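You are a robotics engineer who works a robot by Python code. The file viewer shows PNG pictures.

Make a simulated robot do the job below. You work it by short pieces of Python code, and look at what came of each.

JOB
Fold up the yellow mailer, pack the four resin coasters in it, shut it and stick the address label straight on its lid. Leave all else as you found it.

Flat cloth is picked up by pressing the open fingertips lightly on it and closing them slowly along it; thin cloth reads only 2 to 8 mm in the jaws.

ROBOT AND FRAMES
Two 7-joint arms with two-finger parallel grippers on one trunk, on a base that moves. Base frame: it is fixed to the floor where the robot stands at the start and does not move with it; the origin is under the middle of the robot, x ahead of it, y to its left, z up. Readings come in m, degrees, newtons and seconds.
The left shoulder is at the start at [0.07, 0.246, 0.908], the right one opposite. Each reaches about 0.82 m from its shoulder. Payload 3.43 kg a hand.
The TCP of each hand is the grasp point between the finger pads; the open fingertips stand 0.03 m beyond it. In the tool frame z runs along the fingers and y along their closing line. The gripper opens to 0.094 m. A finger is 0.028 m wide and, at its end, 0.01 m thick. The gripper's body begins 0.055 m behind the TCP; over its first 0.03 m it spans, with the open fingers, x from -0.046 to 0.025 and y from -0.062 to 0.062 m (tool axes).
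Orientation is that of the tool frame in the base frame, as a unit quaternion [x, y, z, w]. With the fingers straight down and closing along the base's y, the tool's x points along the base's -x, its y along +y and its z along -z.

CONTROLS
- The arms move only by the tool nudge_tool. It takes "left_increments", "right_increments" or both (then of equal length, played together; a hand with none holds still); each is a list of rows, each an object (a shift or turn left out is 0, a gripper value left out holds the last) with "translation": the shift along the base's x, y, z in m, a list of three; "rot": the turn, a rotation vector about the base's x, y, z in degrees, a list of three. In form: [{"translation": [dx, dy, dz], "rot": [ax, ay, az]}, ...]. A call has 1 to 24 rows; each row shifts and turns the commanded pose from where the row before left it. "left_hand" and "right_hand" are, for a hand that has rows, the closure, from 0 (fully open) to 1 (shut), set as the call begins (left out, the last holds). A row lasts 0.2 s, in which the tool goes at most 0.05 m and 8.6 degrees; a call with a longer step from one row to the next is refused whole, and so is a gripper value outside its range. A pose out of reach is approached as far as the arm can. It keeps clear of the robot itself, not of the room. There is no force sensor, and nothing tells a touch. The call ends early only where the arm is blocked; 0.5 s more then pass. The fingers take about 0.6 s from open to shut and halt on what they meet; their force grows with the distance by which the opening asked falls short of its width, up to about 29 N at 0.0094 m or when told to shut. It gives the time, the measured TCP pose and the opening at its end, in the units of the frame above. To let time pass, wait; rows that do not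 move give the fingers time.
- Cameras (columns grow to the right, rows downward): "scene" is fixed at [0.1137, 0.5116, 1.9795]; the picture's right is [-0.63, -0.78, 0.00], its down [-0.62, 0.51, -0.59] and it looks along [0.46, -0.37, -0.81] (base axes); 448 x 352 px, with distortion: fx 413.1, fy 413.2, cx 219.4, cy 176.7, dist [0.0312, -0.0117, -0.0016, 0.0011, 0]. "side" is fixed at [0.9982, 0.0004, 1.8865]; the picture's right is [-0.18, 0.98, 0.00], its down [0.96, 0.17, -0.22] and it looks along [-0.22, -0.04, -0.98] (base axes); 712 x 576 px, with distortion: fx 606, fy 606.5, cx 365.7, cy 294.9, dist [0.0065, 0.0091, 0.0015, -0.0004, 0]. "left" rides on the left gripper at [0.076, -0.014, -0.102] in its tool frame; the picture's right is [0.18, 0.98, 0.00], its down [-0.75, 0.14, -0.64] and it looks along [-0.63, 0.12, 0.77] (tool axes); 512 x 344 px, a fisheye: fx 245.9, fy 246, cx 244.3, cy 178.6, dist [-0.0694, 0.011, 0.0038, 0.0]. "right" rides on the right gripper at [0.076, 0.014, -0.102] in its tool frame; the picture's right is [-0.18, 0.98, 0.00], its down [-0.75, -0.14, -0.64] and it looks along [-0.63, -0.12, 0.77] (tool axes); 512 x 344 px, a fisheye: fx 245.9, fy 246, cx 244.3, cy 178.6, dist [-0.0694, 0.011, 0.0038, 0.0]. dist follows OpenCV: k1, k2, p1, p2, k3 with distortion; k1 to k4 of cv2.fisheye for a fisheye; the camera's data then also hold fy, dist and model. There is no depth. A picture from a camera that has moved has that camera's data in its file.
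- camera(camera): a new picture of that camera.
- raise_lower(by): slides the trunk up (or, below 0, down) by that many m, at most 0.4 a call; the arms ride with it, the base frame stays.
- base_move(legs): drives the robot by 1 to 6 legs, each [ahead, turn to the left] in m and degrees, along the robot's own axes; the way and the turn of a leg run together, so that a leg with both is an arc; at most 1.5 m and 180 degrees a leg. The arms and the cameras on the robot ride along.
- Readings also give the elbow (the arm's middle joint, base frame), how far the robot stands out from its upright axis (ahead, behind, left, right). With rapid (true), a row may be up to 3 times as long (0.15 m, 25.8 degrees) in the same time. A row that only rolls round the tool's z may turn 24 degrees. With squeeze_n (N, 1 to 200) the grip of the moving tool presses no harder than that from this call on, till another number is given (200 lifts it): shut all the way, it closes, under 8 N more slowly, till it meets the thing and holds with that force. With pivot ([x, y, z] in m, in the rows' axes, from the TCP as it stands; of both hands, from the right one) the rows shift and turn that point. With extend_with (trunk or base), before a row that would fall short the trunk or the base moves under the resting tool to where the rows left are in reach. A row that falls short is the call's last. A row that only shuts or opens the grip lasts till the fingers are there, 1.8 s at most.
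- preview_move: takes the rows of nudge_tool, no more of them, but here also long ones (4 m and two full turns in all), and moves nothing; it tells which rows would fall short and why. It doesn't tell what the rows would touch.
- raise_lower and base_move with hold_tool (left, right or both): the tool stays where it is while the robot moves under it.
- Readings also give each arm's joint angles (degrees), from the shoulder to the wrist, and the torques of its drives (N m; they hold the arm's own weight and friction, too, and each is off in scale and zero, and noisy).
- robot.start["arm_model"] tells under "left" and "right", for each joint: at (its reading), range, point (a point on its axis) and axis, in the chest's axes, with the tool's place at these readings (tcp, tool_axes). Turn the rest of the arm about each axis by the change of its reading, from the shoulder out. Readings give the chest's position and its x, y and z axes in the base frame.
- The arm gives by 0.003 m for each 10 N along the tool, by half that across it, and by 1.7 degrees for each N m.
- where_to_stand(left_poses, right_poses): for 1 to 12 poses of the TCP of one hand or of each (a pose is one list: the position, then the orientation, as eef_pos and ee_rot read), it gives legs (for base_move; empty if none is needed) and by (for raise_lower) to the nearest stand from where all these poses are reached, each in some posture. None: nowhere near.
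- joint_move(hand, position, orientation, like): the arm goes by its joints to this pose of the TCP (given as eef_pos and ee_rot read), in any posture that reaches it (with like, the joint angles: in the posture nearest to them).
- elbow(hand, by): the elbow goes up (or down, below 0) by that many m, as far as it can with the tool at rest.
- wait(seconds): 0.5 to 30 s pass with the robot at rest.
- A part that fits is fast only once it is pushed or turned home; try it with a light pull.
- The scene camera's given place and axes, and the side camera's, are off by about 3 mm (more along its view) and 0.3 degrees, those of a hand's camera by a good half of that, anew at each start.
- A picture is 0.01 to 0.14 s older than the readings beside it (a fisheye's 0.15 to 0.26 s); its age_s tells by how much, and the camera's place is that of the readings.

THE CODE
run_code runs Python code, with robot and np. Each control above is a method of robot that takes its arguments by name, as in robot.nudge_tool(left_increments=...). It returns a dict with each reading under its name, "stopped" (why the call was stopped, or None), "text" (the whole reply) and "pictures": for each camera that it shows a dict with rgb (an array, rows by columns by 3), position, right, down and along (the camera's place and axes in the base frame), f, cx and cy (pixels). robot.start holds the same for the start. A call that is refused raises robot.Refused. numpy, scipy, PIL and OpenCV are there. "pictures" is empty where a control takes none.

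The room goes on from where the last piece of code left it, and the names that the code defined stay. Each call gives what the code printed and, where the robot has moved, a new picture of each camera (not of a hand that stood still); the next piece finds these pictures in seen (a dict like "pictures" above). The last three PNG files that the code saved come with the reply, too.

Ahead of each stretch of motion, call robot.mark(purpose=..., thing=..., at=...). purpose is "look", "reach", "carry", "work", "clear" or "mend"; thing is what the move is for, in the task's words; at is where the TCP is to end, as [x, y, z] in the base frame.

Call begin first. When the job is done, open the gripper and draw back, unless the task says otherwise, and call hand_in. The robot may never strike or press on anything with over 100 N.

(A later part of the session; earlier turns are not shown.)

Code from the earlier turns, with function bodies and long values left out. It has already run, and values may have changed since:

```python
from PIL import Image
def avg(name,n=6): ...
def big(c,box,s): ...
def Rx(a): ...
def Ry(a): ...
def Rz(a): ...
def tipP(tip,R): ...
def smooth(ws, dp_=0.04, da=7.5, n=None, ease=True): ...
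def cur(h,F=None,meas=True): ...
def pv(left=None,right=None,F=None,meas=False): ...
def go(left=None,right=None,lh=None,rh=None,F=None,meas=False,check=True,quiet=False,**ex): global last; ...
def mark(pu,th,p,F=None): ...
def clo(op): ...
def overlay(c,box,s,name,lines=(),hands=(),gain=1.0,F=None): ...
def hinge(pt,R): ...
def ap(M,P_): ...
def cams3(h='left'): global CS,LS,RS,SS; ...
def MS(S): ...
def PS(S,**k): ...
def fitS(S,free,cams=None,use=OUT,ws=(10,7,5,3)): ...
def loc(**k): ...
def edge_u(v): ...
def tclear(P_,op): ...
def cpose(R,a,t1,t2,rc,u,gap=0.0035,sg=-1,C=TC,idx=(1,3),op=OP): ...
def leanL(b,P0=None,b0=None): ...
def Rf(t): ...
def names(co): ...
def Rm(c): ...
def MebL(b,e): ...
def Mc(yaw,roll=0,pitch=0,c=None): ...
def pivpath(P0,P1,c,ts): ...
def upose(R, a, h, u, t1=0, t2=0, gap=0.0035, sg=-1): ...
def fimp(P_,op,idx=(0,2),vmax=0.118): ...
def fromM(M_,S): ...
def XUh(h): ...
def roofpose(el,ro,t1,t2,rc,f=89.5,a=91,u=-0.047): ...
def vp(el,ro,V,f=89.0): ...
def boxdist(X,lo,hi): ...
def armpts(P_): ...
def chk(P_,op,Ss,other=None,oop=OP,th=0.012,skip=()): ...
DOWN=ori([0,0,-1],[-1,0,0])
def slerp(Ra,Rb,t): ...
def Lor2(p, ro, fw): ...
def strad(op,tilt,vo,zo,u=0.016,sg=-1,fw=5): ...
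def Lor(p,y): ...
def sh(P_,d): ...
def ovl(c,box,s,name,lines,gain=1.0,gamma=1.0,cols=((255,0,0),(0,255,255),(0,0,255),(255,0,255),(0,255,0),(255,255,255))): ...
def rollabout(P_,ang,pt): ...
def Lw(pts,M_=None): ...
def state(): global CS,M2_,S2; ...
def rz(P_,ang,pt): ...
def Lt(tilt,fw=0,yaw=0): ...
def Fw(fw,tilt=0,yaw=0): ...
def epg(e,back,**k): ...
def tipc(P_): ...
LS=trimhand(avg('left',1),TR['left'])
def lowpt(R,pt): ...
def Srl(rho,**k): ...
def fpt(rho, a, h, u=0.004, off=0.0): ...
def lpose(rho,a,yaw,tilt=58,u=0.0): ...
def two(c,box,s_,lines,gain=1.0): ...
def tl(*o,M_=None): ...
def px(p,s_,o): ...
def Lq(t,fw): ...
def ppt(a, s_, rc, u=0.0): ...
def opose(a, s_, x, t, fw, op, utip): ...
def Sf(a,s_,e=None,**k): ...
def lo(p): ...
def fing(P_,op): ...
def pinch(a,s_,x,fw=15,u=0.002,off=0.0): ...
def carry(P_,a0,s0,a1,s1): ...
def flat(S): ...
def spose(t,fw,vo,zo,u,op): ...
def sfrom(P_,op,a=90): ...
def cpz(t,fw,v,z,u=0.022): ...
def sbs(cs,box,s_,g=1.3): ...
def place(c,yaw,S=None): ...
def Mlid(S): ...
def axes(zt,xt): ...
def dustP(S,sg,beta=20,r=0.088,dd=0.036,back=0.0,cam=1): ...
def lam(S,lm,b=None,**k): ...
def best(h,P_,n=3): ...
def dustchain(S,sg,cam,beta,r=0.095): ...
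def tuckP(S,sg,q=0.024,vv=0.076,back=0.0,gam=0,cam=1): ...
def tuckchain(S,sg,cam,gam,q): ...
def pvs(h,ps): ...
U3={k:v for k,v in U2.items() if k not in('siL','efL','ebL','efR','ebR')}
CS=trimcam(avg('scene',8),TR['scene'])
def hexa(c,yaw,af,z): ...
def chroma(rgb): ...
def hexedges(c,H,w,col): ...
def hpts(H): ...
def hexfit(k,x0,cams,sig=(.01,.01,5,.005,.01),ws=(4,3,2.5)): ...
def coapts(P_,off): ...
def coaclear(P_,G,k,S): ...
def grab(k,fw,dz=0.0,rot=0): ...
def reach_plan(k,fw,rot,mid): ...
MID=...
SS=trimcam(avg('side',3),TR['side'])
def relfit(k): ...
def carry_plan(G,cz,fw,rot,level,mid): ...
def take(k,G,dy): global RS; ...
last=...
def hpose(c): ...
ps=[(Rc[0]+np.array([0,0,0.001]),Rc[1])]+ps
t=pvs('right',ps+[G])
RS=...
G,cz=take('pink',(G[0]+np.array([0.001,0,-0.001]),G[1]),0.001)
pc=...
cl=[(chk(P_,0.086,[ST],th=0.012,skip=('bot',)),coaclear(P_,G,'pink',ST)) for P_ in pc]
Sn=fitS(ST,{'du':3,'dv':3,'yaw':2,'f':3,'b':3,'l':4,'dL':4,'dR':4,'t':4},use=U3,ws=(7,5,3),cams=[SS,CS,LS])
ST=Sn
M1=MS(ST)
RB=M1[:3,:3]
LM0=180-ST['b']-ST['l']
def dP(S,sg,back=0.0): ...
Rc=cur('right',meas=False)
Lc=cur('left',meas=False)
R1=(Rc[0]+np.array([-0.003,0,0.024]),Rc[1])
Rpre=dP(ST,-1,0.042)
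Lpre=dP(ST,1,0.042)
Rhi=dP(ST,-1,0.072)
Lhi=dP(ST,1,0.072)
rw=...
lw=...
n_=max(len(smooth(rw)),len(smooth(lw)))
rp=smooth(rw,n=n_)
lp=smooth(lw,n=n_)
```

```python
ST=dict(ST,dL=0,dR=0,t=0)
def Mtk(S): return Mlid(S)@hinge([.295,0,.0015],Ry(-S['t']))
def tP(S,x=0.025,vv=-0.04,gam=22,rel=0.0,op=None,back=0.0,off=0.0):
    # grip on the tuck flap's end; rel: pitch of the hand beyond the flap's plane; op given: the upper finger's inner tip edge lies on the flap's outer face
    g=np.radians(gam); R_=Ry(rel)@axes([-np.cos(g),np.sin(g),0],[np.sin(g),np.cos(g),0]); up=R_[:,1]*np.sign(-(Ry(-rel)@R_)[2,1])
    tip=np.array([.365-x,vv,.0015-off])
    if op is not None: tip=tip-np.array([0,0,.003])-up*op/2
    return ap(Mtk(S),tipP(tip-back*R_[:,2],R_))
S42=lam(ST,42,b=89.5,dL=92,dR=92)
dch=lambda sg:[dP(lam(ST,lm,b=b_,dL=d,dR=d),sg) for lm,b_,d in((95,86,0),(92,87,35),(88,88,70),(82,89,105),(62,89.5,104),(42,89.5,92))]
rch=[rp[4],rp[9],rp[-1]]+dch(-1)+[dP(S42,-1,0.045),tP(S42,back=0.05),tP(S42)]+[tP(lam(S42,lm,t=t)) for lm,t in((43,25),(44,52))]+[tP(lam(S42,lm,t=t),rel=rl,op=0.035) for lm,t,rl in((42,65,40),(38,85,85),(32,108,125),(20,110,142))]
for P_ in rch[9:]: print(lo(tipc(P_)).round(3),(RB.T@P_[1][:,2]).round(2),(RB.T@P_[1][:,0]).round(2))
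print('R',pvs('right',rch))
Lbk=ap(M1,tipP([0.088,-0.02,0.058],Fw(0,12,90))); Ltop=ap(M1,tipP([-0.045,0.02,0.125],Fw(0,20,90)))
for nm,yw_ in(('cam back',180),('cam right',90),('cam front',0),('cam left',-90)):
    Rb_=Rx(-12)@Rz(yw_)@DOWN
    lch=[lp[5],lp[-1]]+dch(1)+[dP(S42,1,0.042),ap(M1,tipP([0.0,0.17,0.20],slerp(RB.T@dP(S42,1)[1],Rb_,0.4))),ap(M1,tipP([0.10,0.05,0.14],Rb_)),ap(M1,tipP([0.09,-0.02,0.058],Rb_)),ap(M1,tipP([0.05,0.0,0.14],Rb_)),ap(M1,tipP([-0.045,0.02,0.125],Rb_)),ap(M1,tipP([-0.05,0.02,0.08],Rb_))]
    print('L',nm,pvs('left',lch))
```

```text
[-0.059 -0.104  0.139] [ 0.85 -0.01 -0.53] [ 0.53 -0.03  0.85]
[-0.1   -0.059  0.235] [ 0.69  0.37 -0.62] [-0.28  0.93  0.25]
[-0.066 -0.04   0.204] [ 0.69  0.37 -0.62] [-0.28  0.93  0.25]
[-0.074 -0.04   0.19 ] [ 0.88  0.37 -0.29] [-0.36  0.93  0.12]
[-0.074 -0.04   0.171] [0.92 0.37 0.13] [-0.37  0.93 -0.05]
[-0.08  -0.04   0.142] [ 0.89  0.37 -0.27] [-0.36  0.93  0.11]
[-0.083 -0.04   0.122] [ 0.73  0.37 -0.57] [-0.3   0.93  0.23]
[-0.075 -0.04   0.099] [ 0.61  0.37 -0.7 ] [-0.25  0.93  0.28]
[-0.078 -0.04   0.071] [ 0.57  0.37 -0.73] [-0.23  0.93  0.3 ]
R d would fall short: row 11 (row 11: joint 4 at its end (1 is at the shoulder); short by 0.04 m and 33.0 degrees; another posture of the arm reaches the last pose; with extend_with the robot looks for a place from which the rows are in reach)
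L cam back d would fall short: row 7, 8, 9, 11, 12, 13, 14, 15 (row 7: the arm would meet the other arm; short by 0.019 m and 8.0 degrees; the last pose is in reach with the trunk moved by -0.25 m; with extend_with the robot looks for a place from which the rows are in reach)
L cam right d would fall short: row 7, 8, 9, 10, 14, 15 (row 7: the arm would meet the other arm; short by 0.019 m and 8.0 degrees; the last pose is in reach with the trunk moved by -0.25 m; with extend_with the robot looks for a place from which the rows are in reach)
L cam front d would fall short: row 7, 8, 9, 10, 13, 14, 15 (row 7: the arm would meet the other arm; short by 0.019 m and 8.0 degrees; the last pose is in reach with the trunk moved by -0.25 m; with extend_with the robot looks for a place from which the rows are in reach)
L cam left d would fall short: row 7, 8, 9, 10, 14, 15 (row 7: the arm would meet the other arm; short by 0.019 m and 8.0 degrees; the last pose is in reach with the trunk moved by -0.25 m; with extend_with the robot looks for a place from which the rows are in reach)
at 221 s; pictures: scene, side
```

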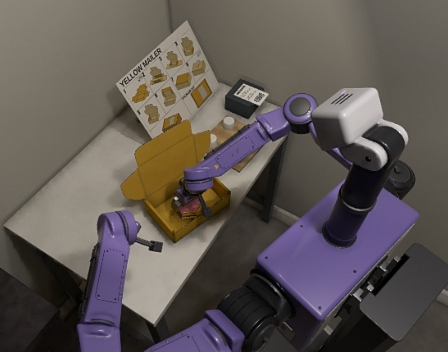

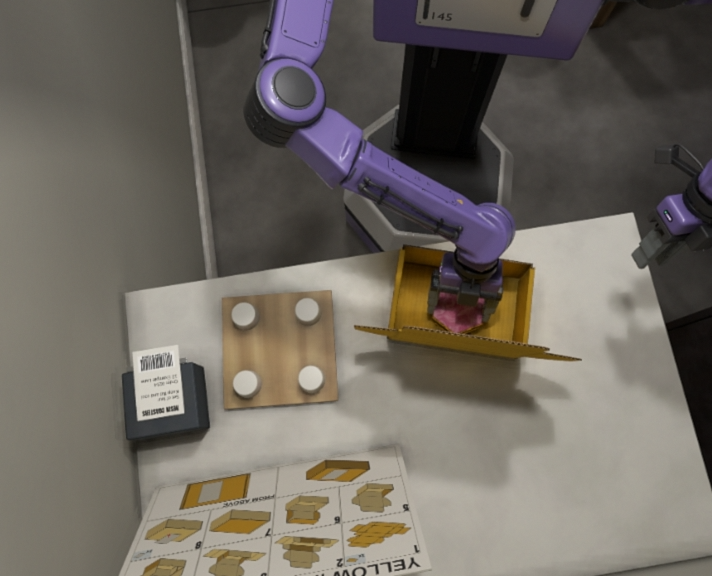

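```python
def tP(S,x=0.025,vv=-0.04,gam=8,rel=0.0,op=None,back=0.0,off=0.0):
    g=np.radians(gam); R0=axes([-np.cos(g),np.sin(g),0],[np.sin(g),np.cos(g),0]); R_=Ry(rel)@R0; up=R_[:,1]*np.sign(-R0[2,1])
    tip=np.array([.365-x,vv,.0015-off])
    if op is not None: tip=tip-np.array([0,0,.003])-up*op/2
    return ap(Mtk(S),tipP(tip-back*R_[:,2],R_))
def pv2(ls,rs):
    t=pv(left=ls,right=rs); i=t.find('row'); return t[max(0,i-60):][:700].replace('\n',' ')
dl=dch(1); dr=dch(-1); T0=tP(S42)
for nm,yw_ in(('cam back',180),('cam right',90),('cam front',0),('cam left',-90)):
    Rb_=Rx(-12)@Rz(yw_)@DOWN
    back=ap(M1,tipP([0.09,-0.02,0.058],Rb_))
    lch=[lp[5],lp[-1]]+dl+[dl[-1]]*3+[dP(S42,1,0.042),ap(M1,tipP([0.0,0.17,0.20],slerp(RB.T@dP(S42,1)[1],Rb_,0.4))),ap(M1,tipP([0.10,0.05,0.14],Rb_))]+[back]*5+[ap(M1,tipP([0.05,0.0,0.14],Rb_)),ap(M1,tipP([-0.04,0.04,0.125],Rb_))]
    rch=[rp[8],rp[-1]]+dr+[dP(S42,-1,0.045),tP(S42,back=0.042),T0]+[T0]*4+[tP(lam(S42,44,t=52))]+[tP(lam(S42,lm,t=t),rel=rl,op=0.035) for lm,t,rl in((40,75,65),(32,108,125),(20,110,135))]; rch+=[rch[-1]]*2
    print(nm,len(lch),len(rch),pv2(lch,rch))
print(chk(T0,0.03,[S42],other=dl[-1],oop=0.006,th=0.003,skip=('tuck',)),chk(tP(S42,back=0.042),0.03,[S42],other=dl[-1],oop=0.006,th=0.003))
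```

```text
cam back 21 21 every row is in reach
cam right 21 21 every row is in reach
cam front 21 21 every row is in reach
cam left 21 21 every row is in reach
['other 24'] []
at 221 s; pictures: scene, side
```

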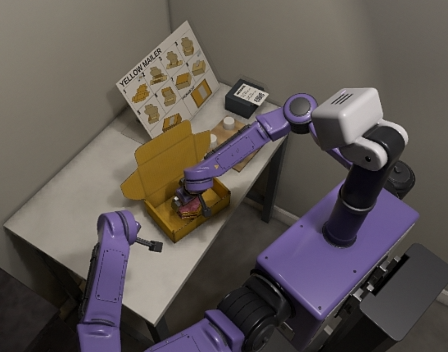

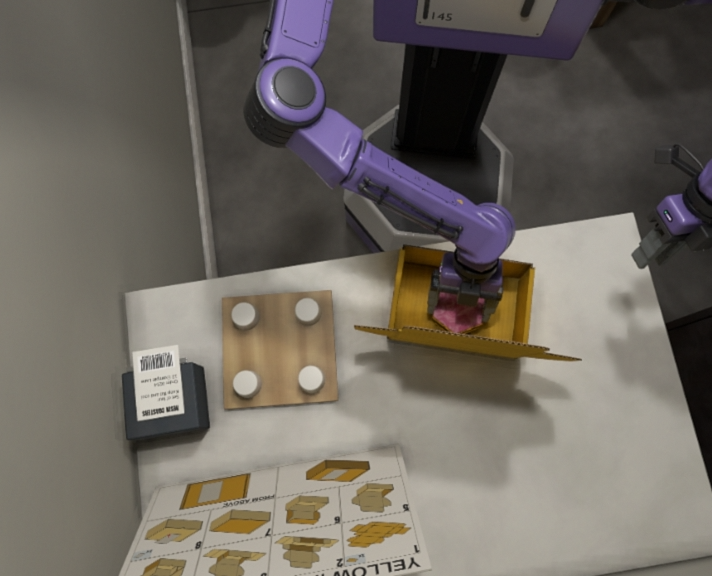

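```python
Rc=cur('right',meas=False)
mark('clear','pink resin coaster',R1[0])
go(right=[(Rc[0]+np.array([0,0,0.001]),Rc[1]),R1],rh=0.0,quiet=True)
mark('reach','dust flaps of the lid',dP(ST,-1)[0])
go(left=lp,right=rp,lh=clo(0.03),rh=clo(0.03),squeeze_n=200)
cams3()
Sn=fitS(ST,{'du':2,'dv':2,'yaw':1,'b':3,'l':4,'dL':3,'dR':3,'t':3},use=U3,ws=(7,5,3))
overlay(RS,(0,0,512,344),2,'b.png',list(PS(ST).values()),('right',)); overlay(LS,(0,0,512,344),2,'c.png',list(PS(ST).values()),('left',)); overlay(CS,(100,100,260,260),6,'a.png',list(PS(ST).values()),('left','right'),gain=1.3)
```

```text
t 226.3 stopped None
left box [0.1529 0.0356 0.2425] z [-0.12 -0.15 -0.98] x [-0.17 -0.97  0.17] open 0.0302 [118.4, 18.8, 44.3, 55.3, 113.9, 97.8, -101.5]
right box [ 0.093  -0.2697  0.2433] z [-0.06  0.18 -0.98] x [0.18 0.97 0.17] open 0.0304 [103.7, 21.5, 78.6, 57.6, 79.9, 109.4, -89.3]
base [0.2269, 0.0561, 3.6] chest z 1.1519
 err left [-0.6  1.  -1.6] [ 0.   0.  -0.1]
 err right [-0.5 -1.2 -0.6] [-0.3 -0.  -0.1]
{'du': 31.6, 'dv': -83.0, 'yaw': -11.2, 'b': 88.5, 'l': -3.8, 'dL': 0.7, 'dR': -1.0, 't': -3.2} [68, 85, 53, 49] 0.45
at 226 s; pictures: scene, right, left, side, b.png, c.png, a.png
```

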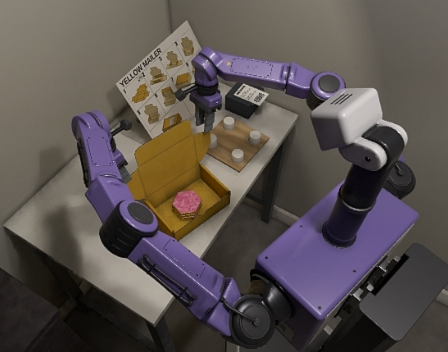

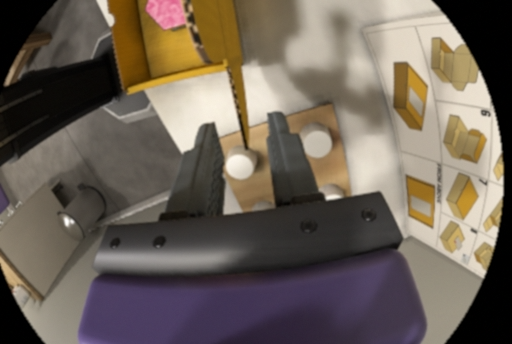

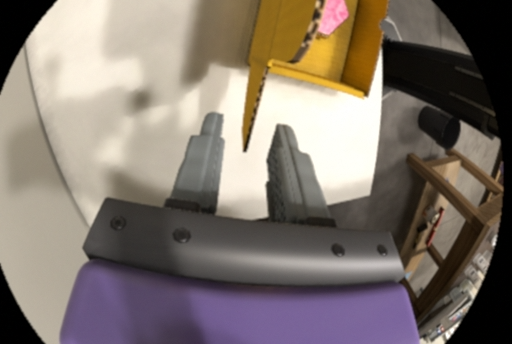

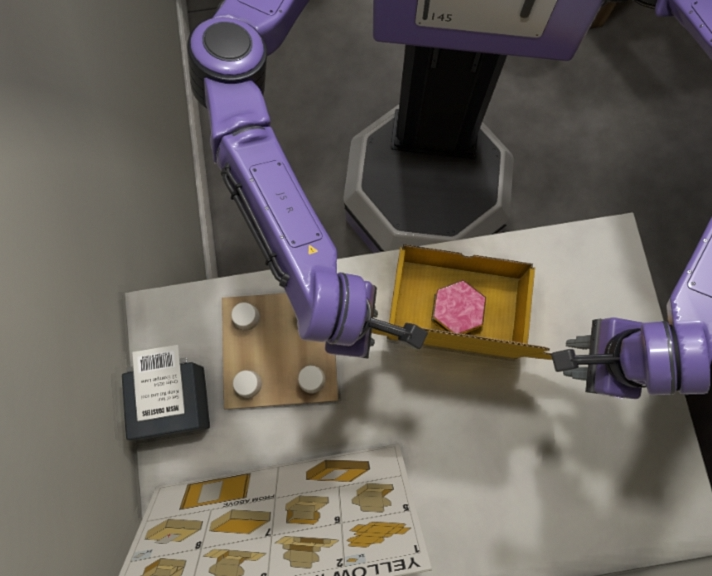

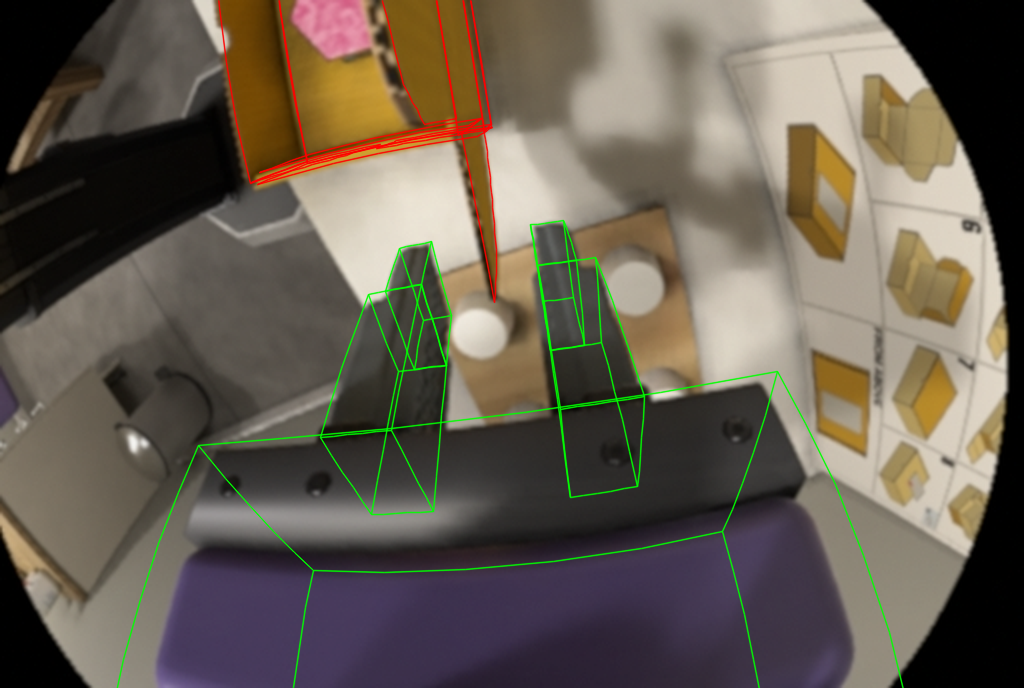

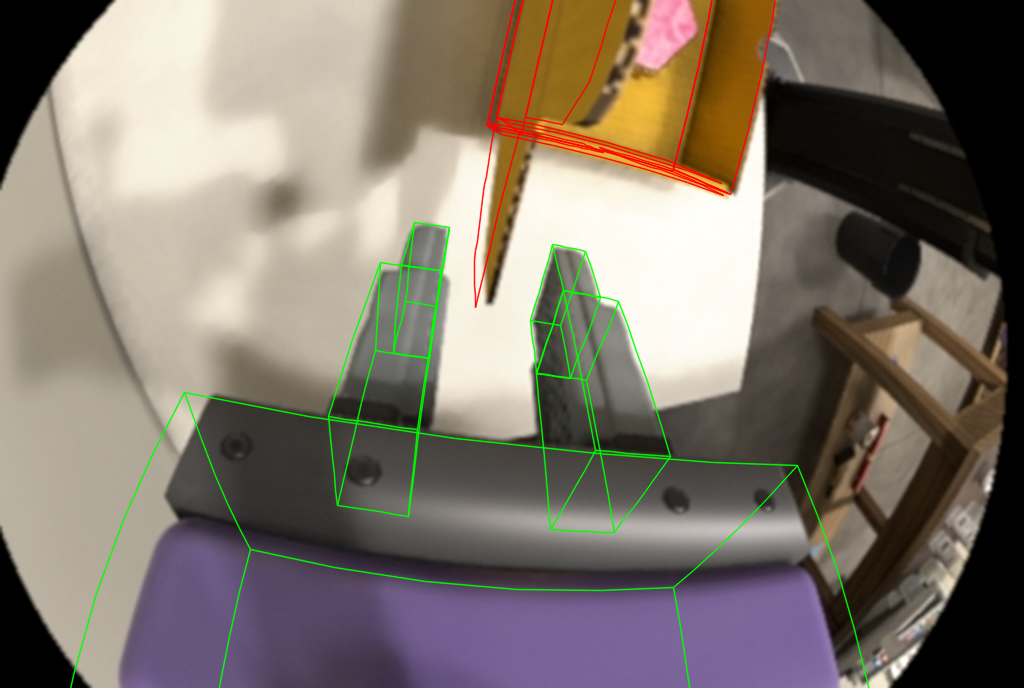

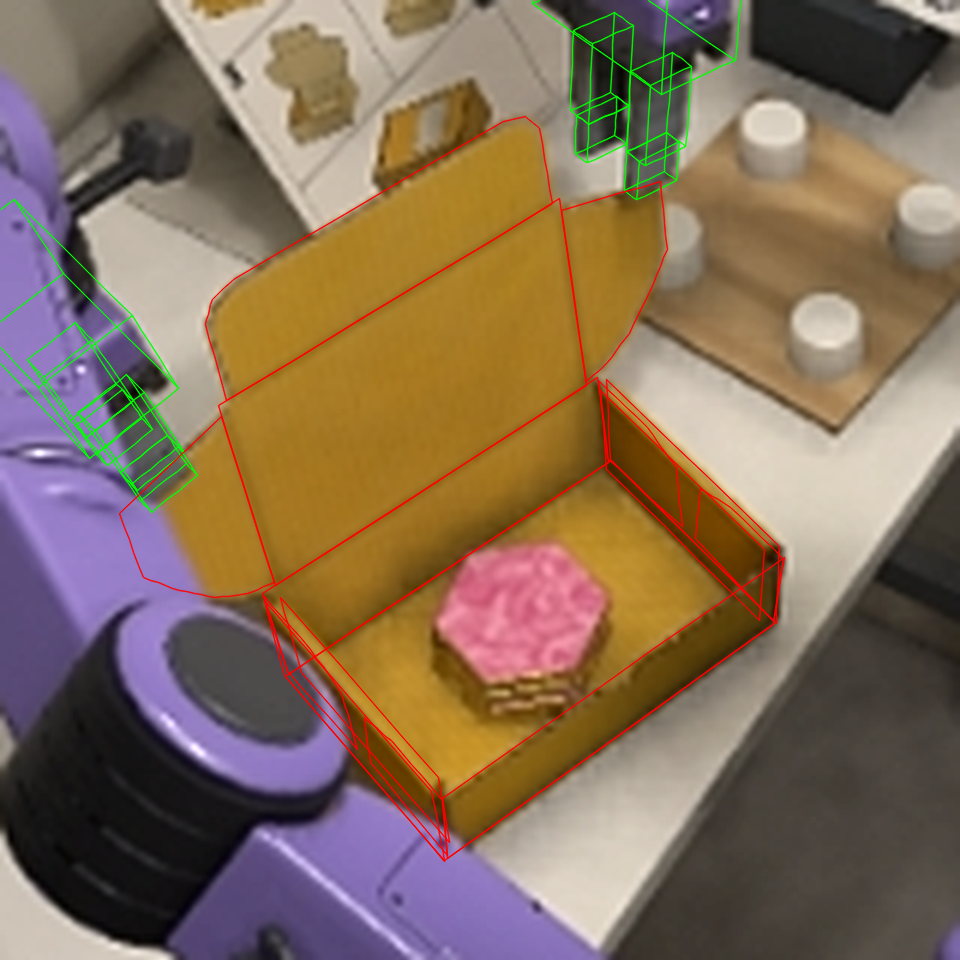

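```python
ST=dict(Sn,dL=0,dR=0,t=-1,b=87.5,l=Sn['l']+1.2); M1=MS(ST); iM1=np.linalg.inv(M1); RB=M1[:3,:3]; LM0=180-ST['b']-ST['l']; print(LM0)
GL=dP(ST,1); GR=dP(ST,-1)
lp=smooth([cur('left',meas=False),dP(ST,1,0.02),GL],n=3); rp=smooth([cur('right',meas=False),dP(ST,-1,0.02),GR],n=3)
print(chk(GL,0.03,[ST],th=0.015,skip=('dL',)),chk(GR,0.03,[ST],th=0.015,skip=('dR',)))
go(left=lp,right=rp,quiet=True)
l1=avg('left',1); r1=avg('right',1)
go(left=[GL],right=[GR],lh=1.0,rh=1.0,squeeze_n=8)
cams3()
Sn=fitS(ST,{'du':2,'dv':2,'yaw':1,'b':3,'l':4,'dL':3,'dR':3,'t':3},use=U3,ws=(7,5,3))
Image.fromarray(np.vstack([np.hstack([l1['rgb'],r1['rgb']]),np.hstack([LS['rgb'],RS['rgb']])])).save('a.png')
```

```text
95.09165466545575
[] []
t 229.3 stopped None
left box [0.145  0.0304 0.2024] z [-0.13 -0.16 -0.98] x [-0.18 -0.97  0.18] open 0.0061 [116.1, 19.9, 43.8, 59.8, 115.7, 91.0, -97.8]
right box [ 0.0893 -0.2593  0.2019] z [-0.05  0.19 -0.98] x [0.2  0.96 0.17] open 0.0065 [99.4, 22.7, 79.3, 61.6, 79.6, 103.4, -82.7]
base [0.227, 0.0561, 3.6] chest z 1.1546
 err left [-1.1  0.7 -0.6] [-0.2  0.4 -0.1]
 err right [ 0.3 -0.2 -1.1] [-0.1  0.1  0.1]
{'du': 32.6, 'dv': -82.8, 'yaw': -11.2, 'b': 87.9, 'l': -2.9, 'dL': 2.5, 'dR': -0.8, 't': -1.3} [70, 83, 34, 37] 0.48
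at 229 s; pictures: scene, right, left, side, a.png
```

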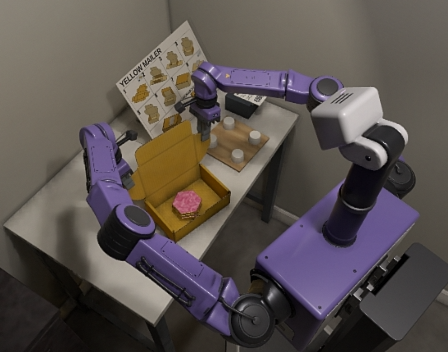

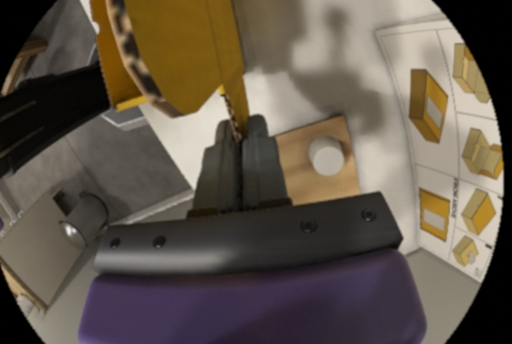

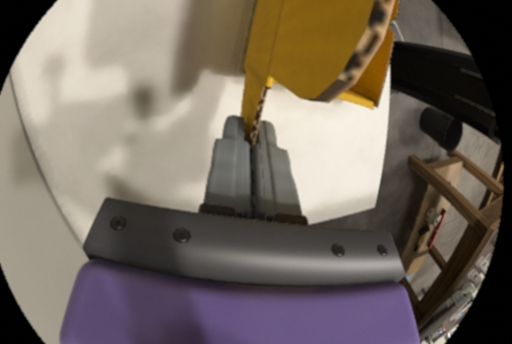

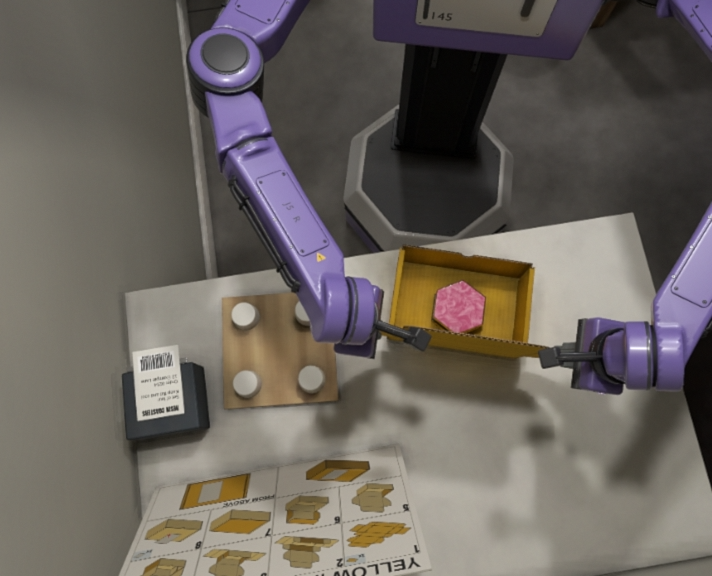

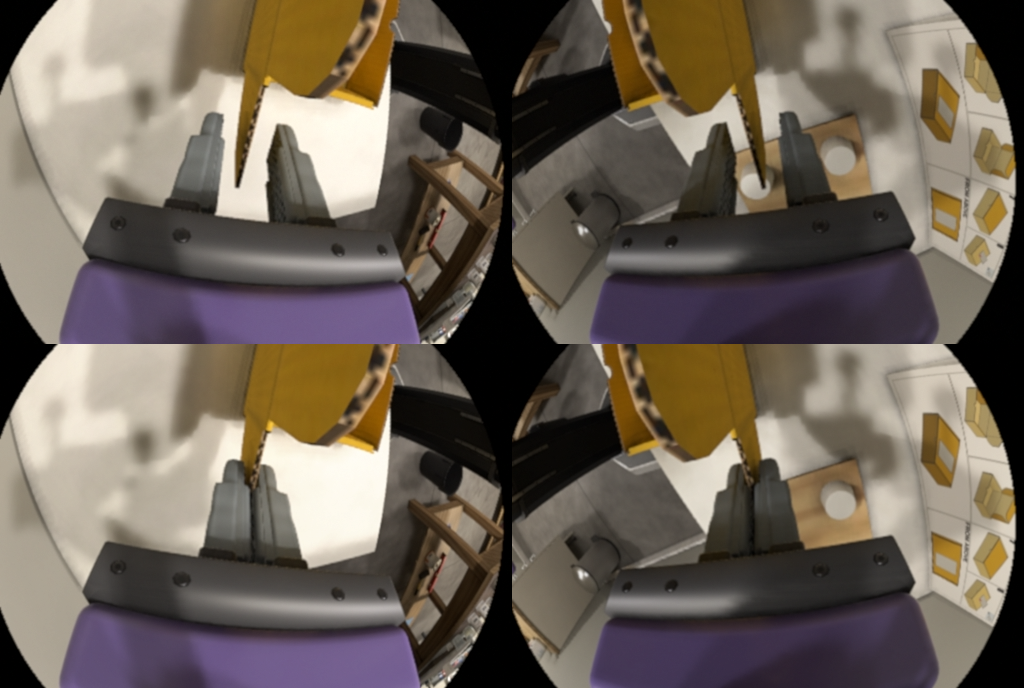

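```python
ds=[4,11,19,27,35,43,51,59,67,75,83,91,98,104]
sts=[lam(ST,LM0-(LM0-88)*(d/104)**2,b=87.5+1.0*(d/104)**2,dL=d,dR=d) for d in ds]
lp=[dP(S_,1) for S_ in sts]; rp=[dP(S_,-1) for S_ in sts]
print(sorted(set(sum([chk(P_,0.006,[S_],other=Q_,oop=0.006,th=0.012,skip=('dL',))+chk(Q_,0.006,[S_],th=0.012,skip=('dR',)) for P_,Q_,S_ in zip(lp,rp,sts)],[]))))
mark('work','dust flaps of the lid',rp[-1][0])
go(left=lp,right=rp)
print(last['left_joint torques'],last['right_joint torques'])
cams3()
U4={'front':[1],'soL':[0,1,2],'soR':[0,1,2],'tuck':[0,1,2,3,4,5,6],'dL':[0,1,2,3,4,5],'dR':[0,1,2,3,4,5]}
Sn=fitS(sts[-1],{'du':3,'dv':3,'yaw':2,'b':3,'l':4,'dL':4,'dR':4,'t':3},use=U4,ws=(7,5,3))
overlay(RS,(0,0,512,344),2,'b.png',list(PS(Sn).values())); overlay(LS,(0,0,512,344),2,'c.png',list(PS(Sn).values())); overlay(CS,(100,100,260,260),6,'a.png',list(PS(Sn).values()),('left','right'),gain=1.3)
```

```text
[]
t 232.7 stopped None
left box [ 0.0806 -0.0099  0.2035] z [ 0.21  0.01 -0.98] x [0.98 0.04 0.21] open 0.0061 [137.9, 11.7, 30.8, 93.7, 118.5, 57.6, 41.1]
right box [ 0.044  -0.1991  0.202 ] z [ 0.19 -0.08 -0.98] x [ 0.88 -0.42  0.21] open 0.0066 [98.2, 24.7, 85.2, 88.8, 53.0, 104.0, 47.7]
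base [0.227, 0.0562, 3.6] chest z 1.1548
 err left [ 0.3 -0.4  1.5] [ 0.3 -0.2 -0.2]
 err right [ 0.9 -1.2 -0. ] [ 0.1 -0.2 -0.1]
[16.84, 2.12, 2.21, -2.78, 0.07, -0.27, 0.21] [14.94, -0.34, 7.17, -1.24, 0.07, -0.47, 0.16]
{'du': 33.2, 'dv': -81.2, 'yaw': -12.4, 'b': 88.9, 'l': 1.3, 'dL': 100.3, 'dR': 102.9, 't': -0.4} [52, 44, 55, 45] 0.56
at 233 s; pictures: scene, right, left, side, b.png, c.png, a.png
```

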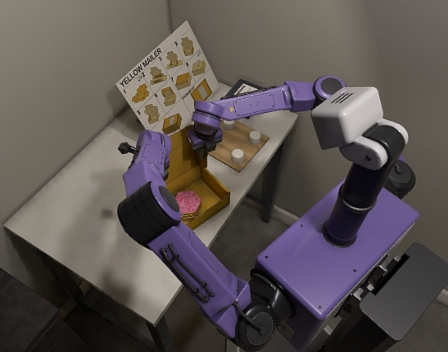

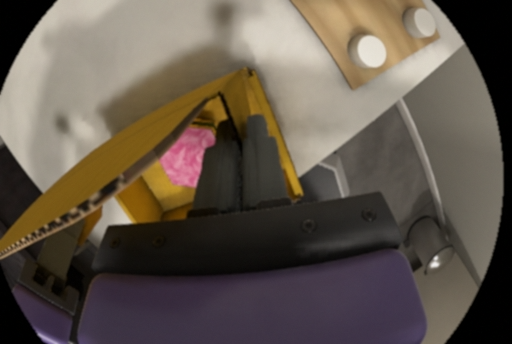

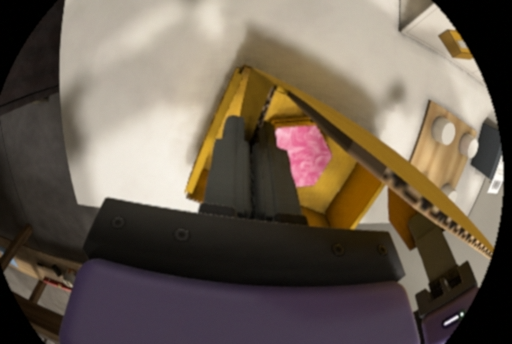

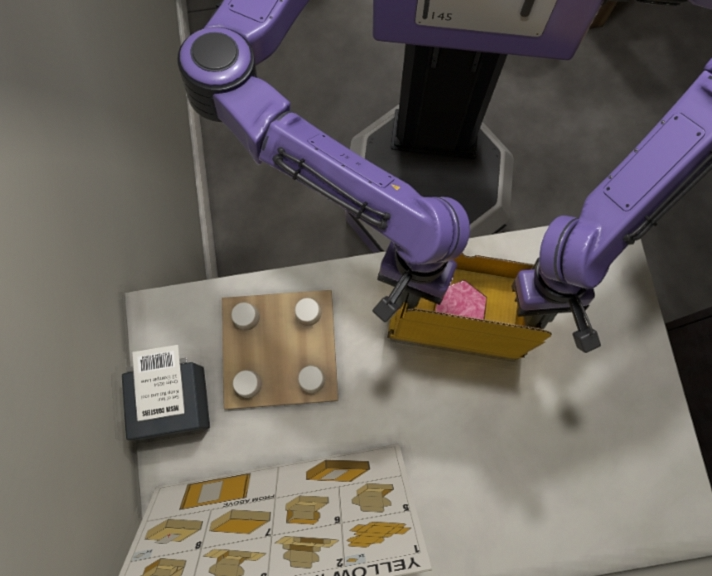

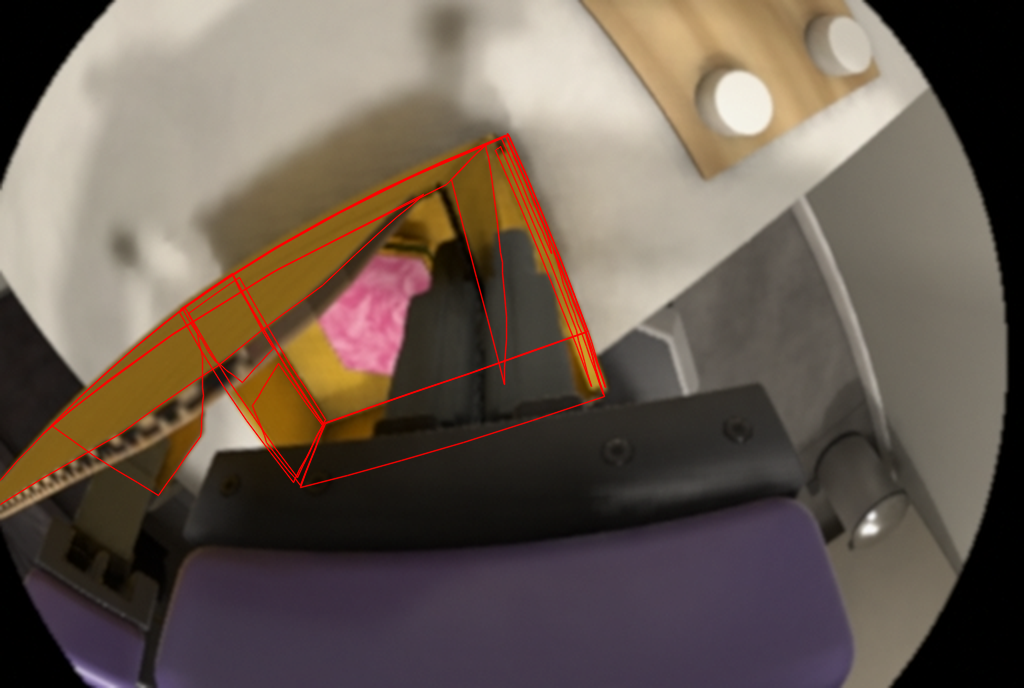

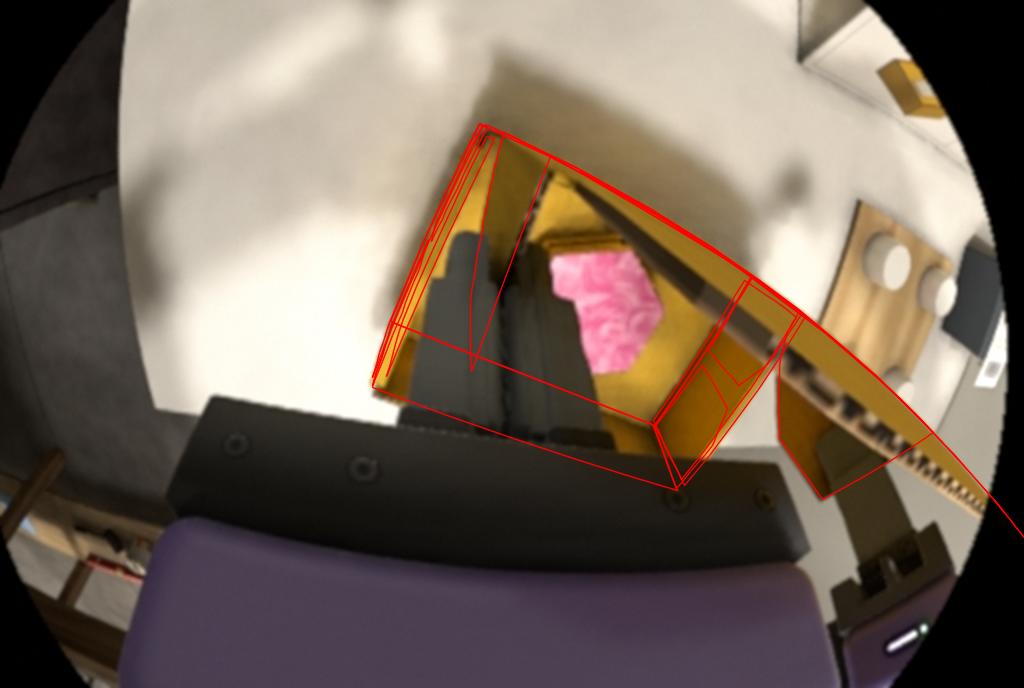

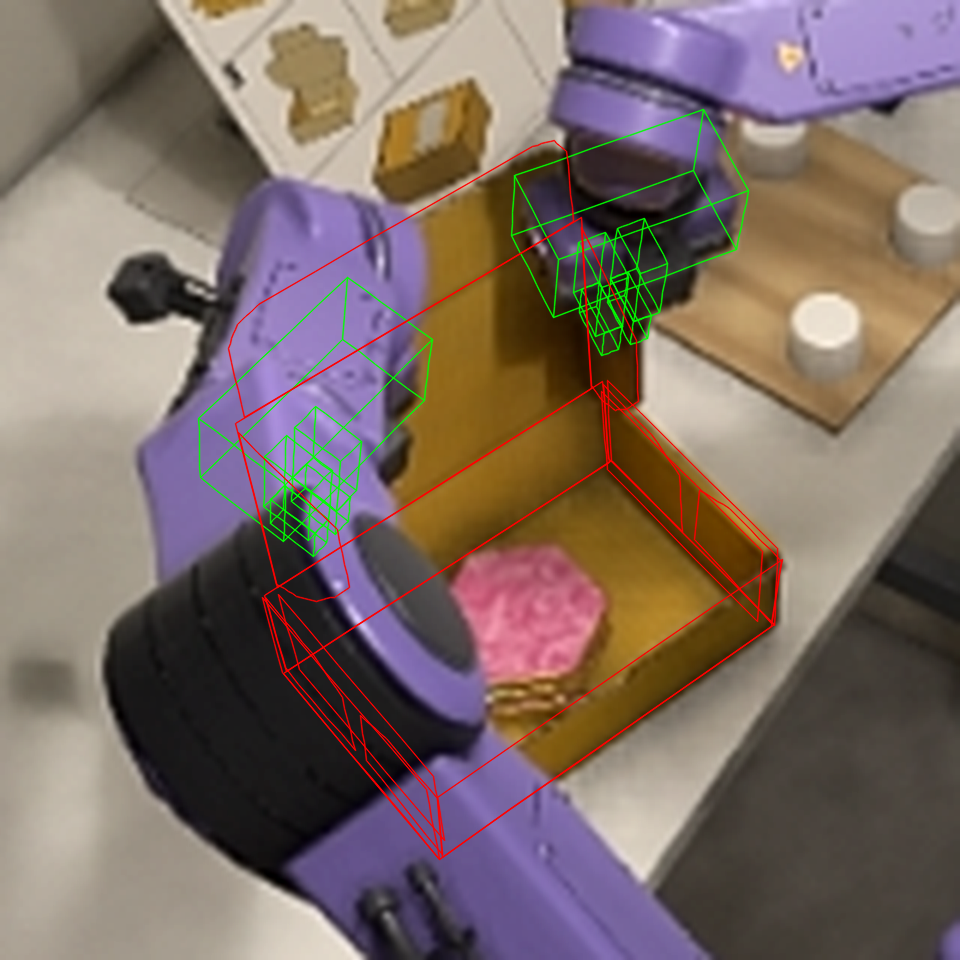

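```python
seq=[(84,104),(77,104),(70,104),(63,104),(56,102),(49.5,99),(44.5,96),(42,94)]
sts=[lam(ST,lm,b=min(89.5,88.5+(88-lm)/20),dL=d,dR=d) for lm,d in seq]
lp=[dP(S_,1) for S_ in sts]; rp=[dP(S_,-1) for S_ in sts]
print(sorted(set(sum([chk(P_,0.006,[S_],other=Q_,oop=0.006,th=0.012,skip=('dL',))+chk(Q_,0.006,[S_],th=0.012,skip=('dR',)) for P_,Q_,S_ in zip(lp,rp,sts)],[]))))
mark('work','lid of the mailer',rp[-1][0])
go(left=lp,right=rp)
print(last['left_joint torques'],last['right_joint torques'])
cams3()
U5={'front':[1],'soL':[0,1,2],'soR':[0,1,2],'tuck':[0,1,2,3,4,5,6],'lid':[0,2],'back':[1]}
Sn=fitS(sts[-1],{'du':3,'dv':3,'yaw':2,'b':2,'l':4,'f':3,'t':3},use=U5,ws=(7,5,3))
overlay(RS,(0,0,512,344),2,'b.png',list(PS(Sn).values())); overlay(LS,(0,0,512,344),2,'c.png',list(PS(Sn).values())); overlay(SS,(340,200,600,400),4,'a.png',list(PS(Sn).values()),('left','right'),gain=1.3)
```

```text
[]
t 235.1 stopped None
left box [0.0046 0.0135 0.1319] z [ 0.84 -0.16 -0.53] x [ 0.53 -0.04  0.85] open 0.0029 [139.2, -1.4, 20.2, 134.7, 4.8, 66.2, 149.4]
right box [-0.0382 -0.1893  0.1334] z [ 0.83 -0.17 -0.53] x [ 0.5  -0.17  0.85] open 0.0066 [99.7, 27.6, 59.1, 127.6, -8.5, 104.1, 89.3]
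base [0.2269, 0.0562, 3.6] chest z 1.153
 err left [-0.1  0.8  0.8] [ 0.1 -0.3 -0.5]
 err right [-2.9  0.3  2.3] [-0.  -0.2  0.3]
[12.32, 3.06, -1.18, -0.37, 0.55, 0.62, 0.23] [10.69, 1.14, 4.83, -0.73, -0.02, -0.13, 0.26]
{'du': 35.0, 'dv': -80.0, 'yaw': -12.7, 'b': 90.4, 'l': 46.8, 'f': 84.7, 't': -0.7} [58, 57, 50, 54] 0.34
at 235 s; pictures: scene, right, left, side, b.png, c.png, a.png
```

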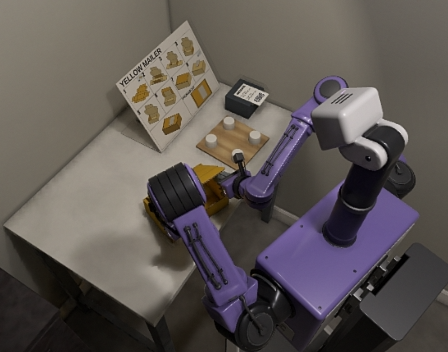

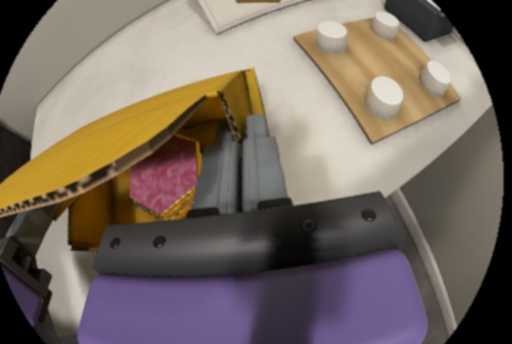

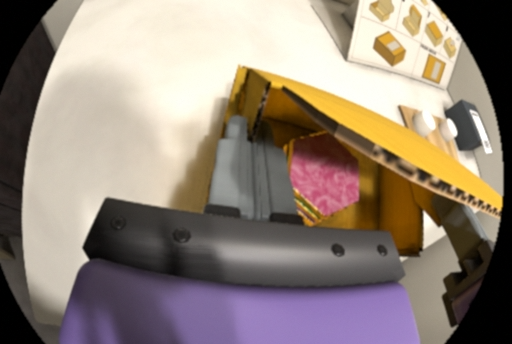

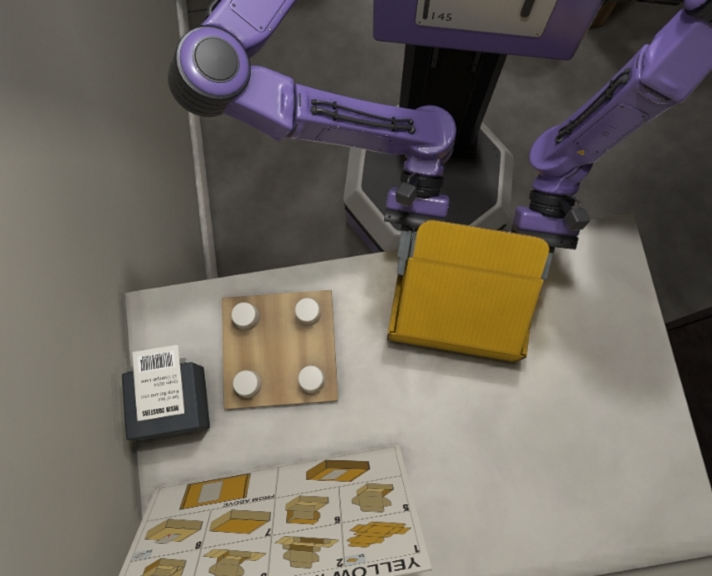

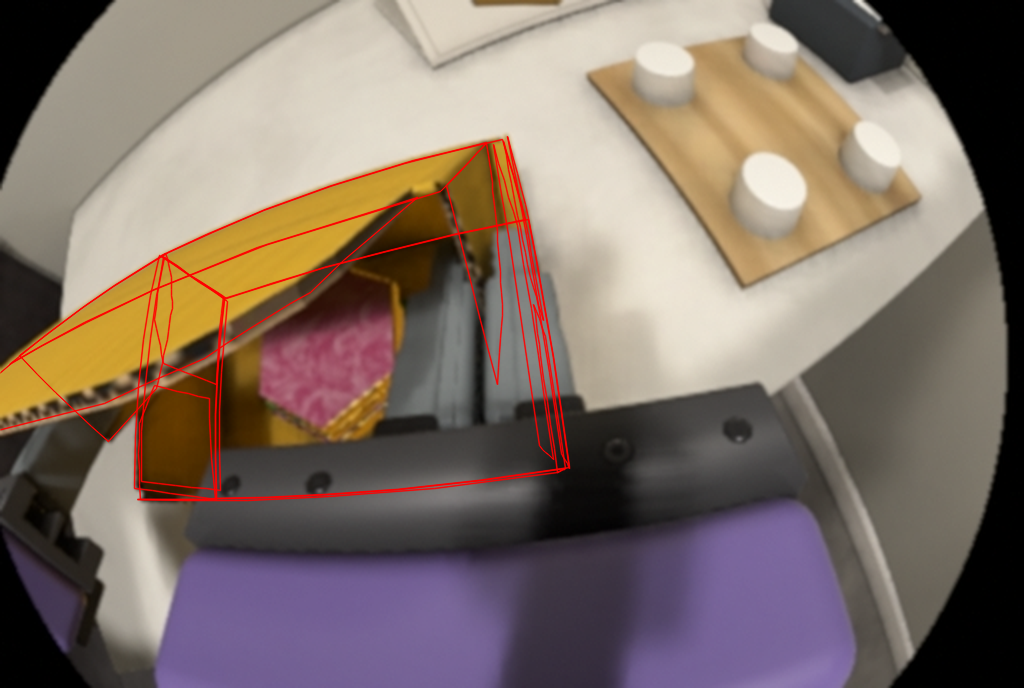

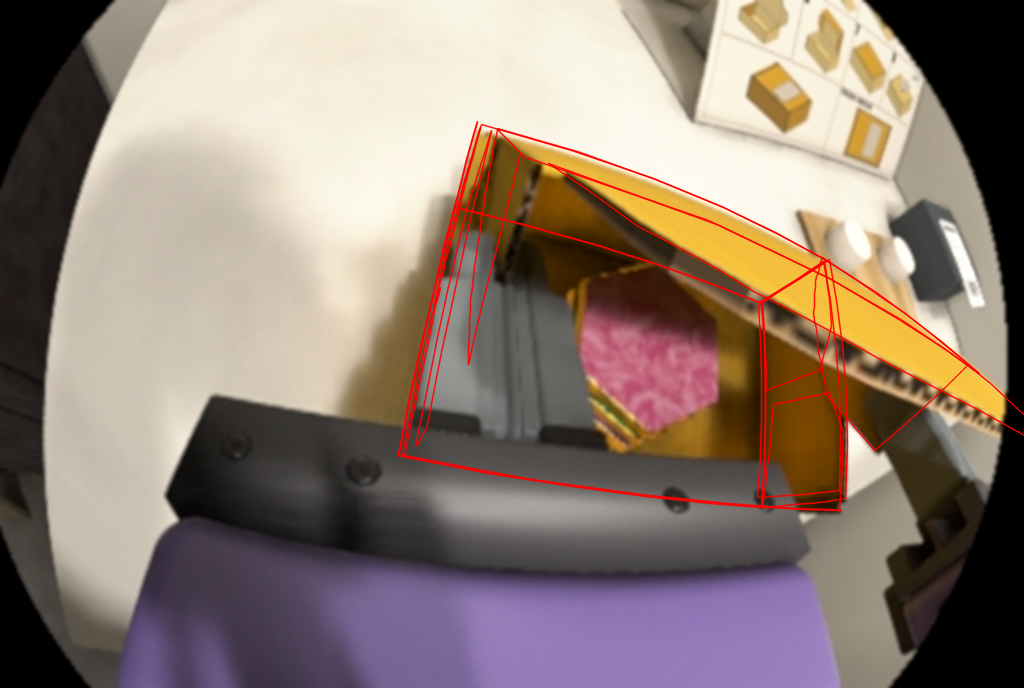

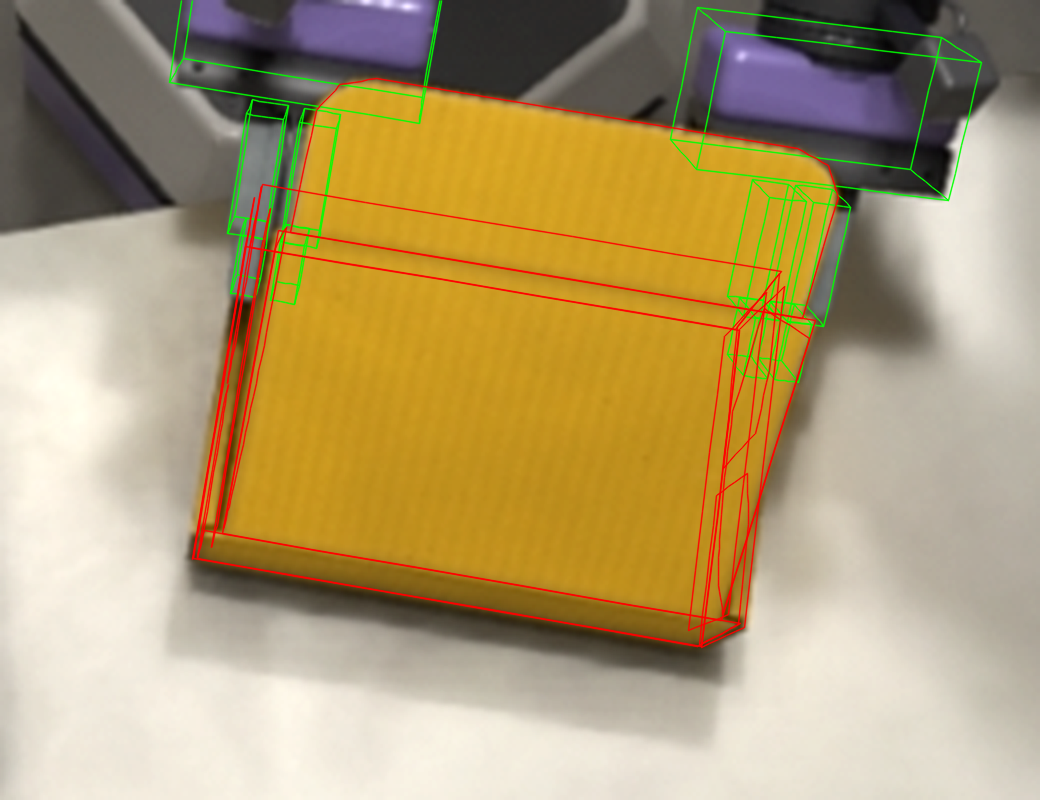

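```python
Image.fromarray(np.hstack([np.clip(big(LS,(190,50,330,230),5)*1.5,0,255),np.clip(big(RS,(170,50,310,230),5)*1.5,0,255)]).astype(np.uint8)).save('a.png')
for h,sg in(('left',1),('right',-1)):
    Mx=Mlid(Sn)@hinge([0,sg*.106,.0015],Rx(sg*94)); q=(np.linalg.inv(Mx)@np.r_[tipc(cur(h)),1])[:3]; print(h,'r,d,off',(q-[.15,sg*.106,.0015]).round(4))
ovl(RS,(0,150,120,330),5,'b.png',[PS(Sn)['dL']],1.6); ovl(LS,(400,150,512,330),5,'c.png',[PS(Sn)['dR']],1.6)
```

```text
left r,d,off [0.1003 0.0397 0.0014]
right r,d,off [ 0.0993 -0.0365 -0.0025]
at 235 s; pictures: a.png, b.png, c.png
```

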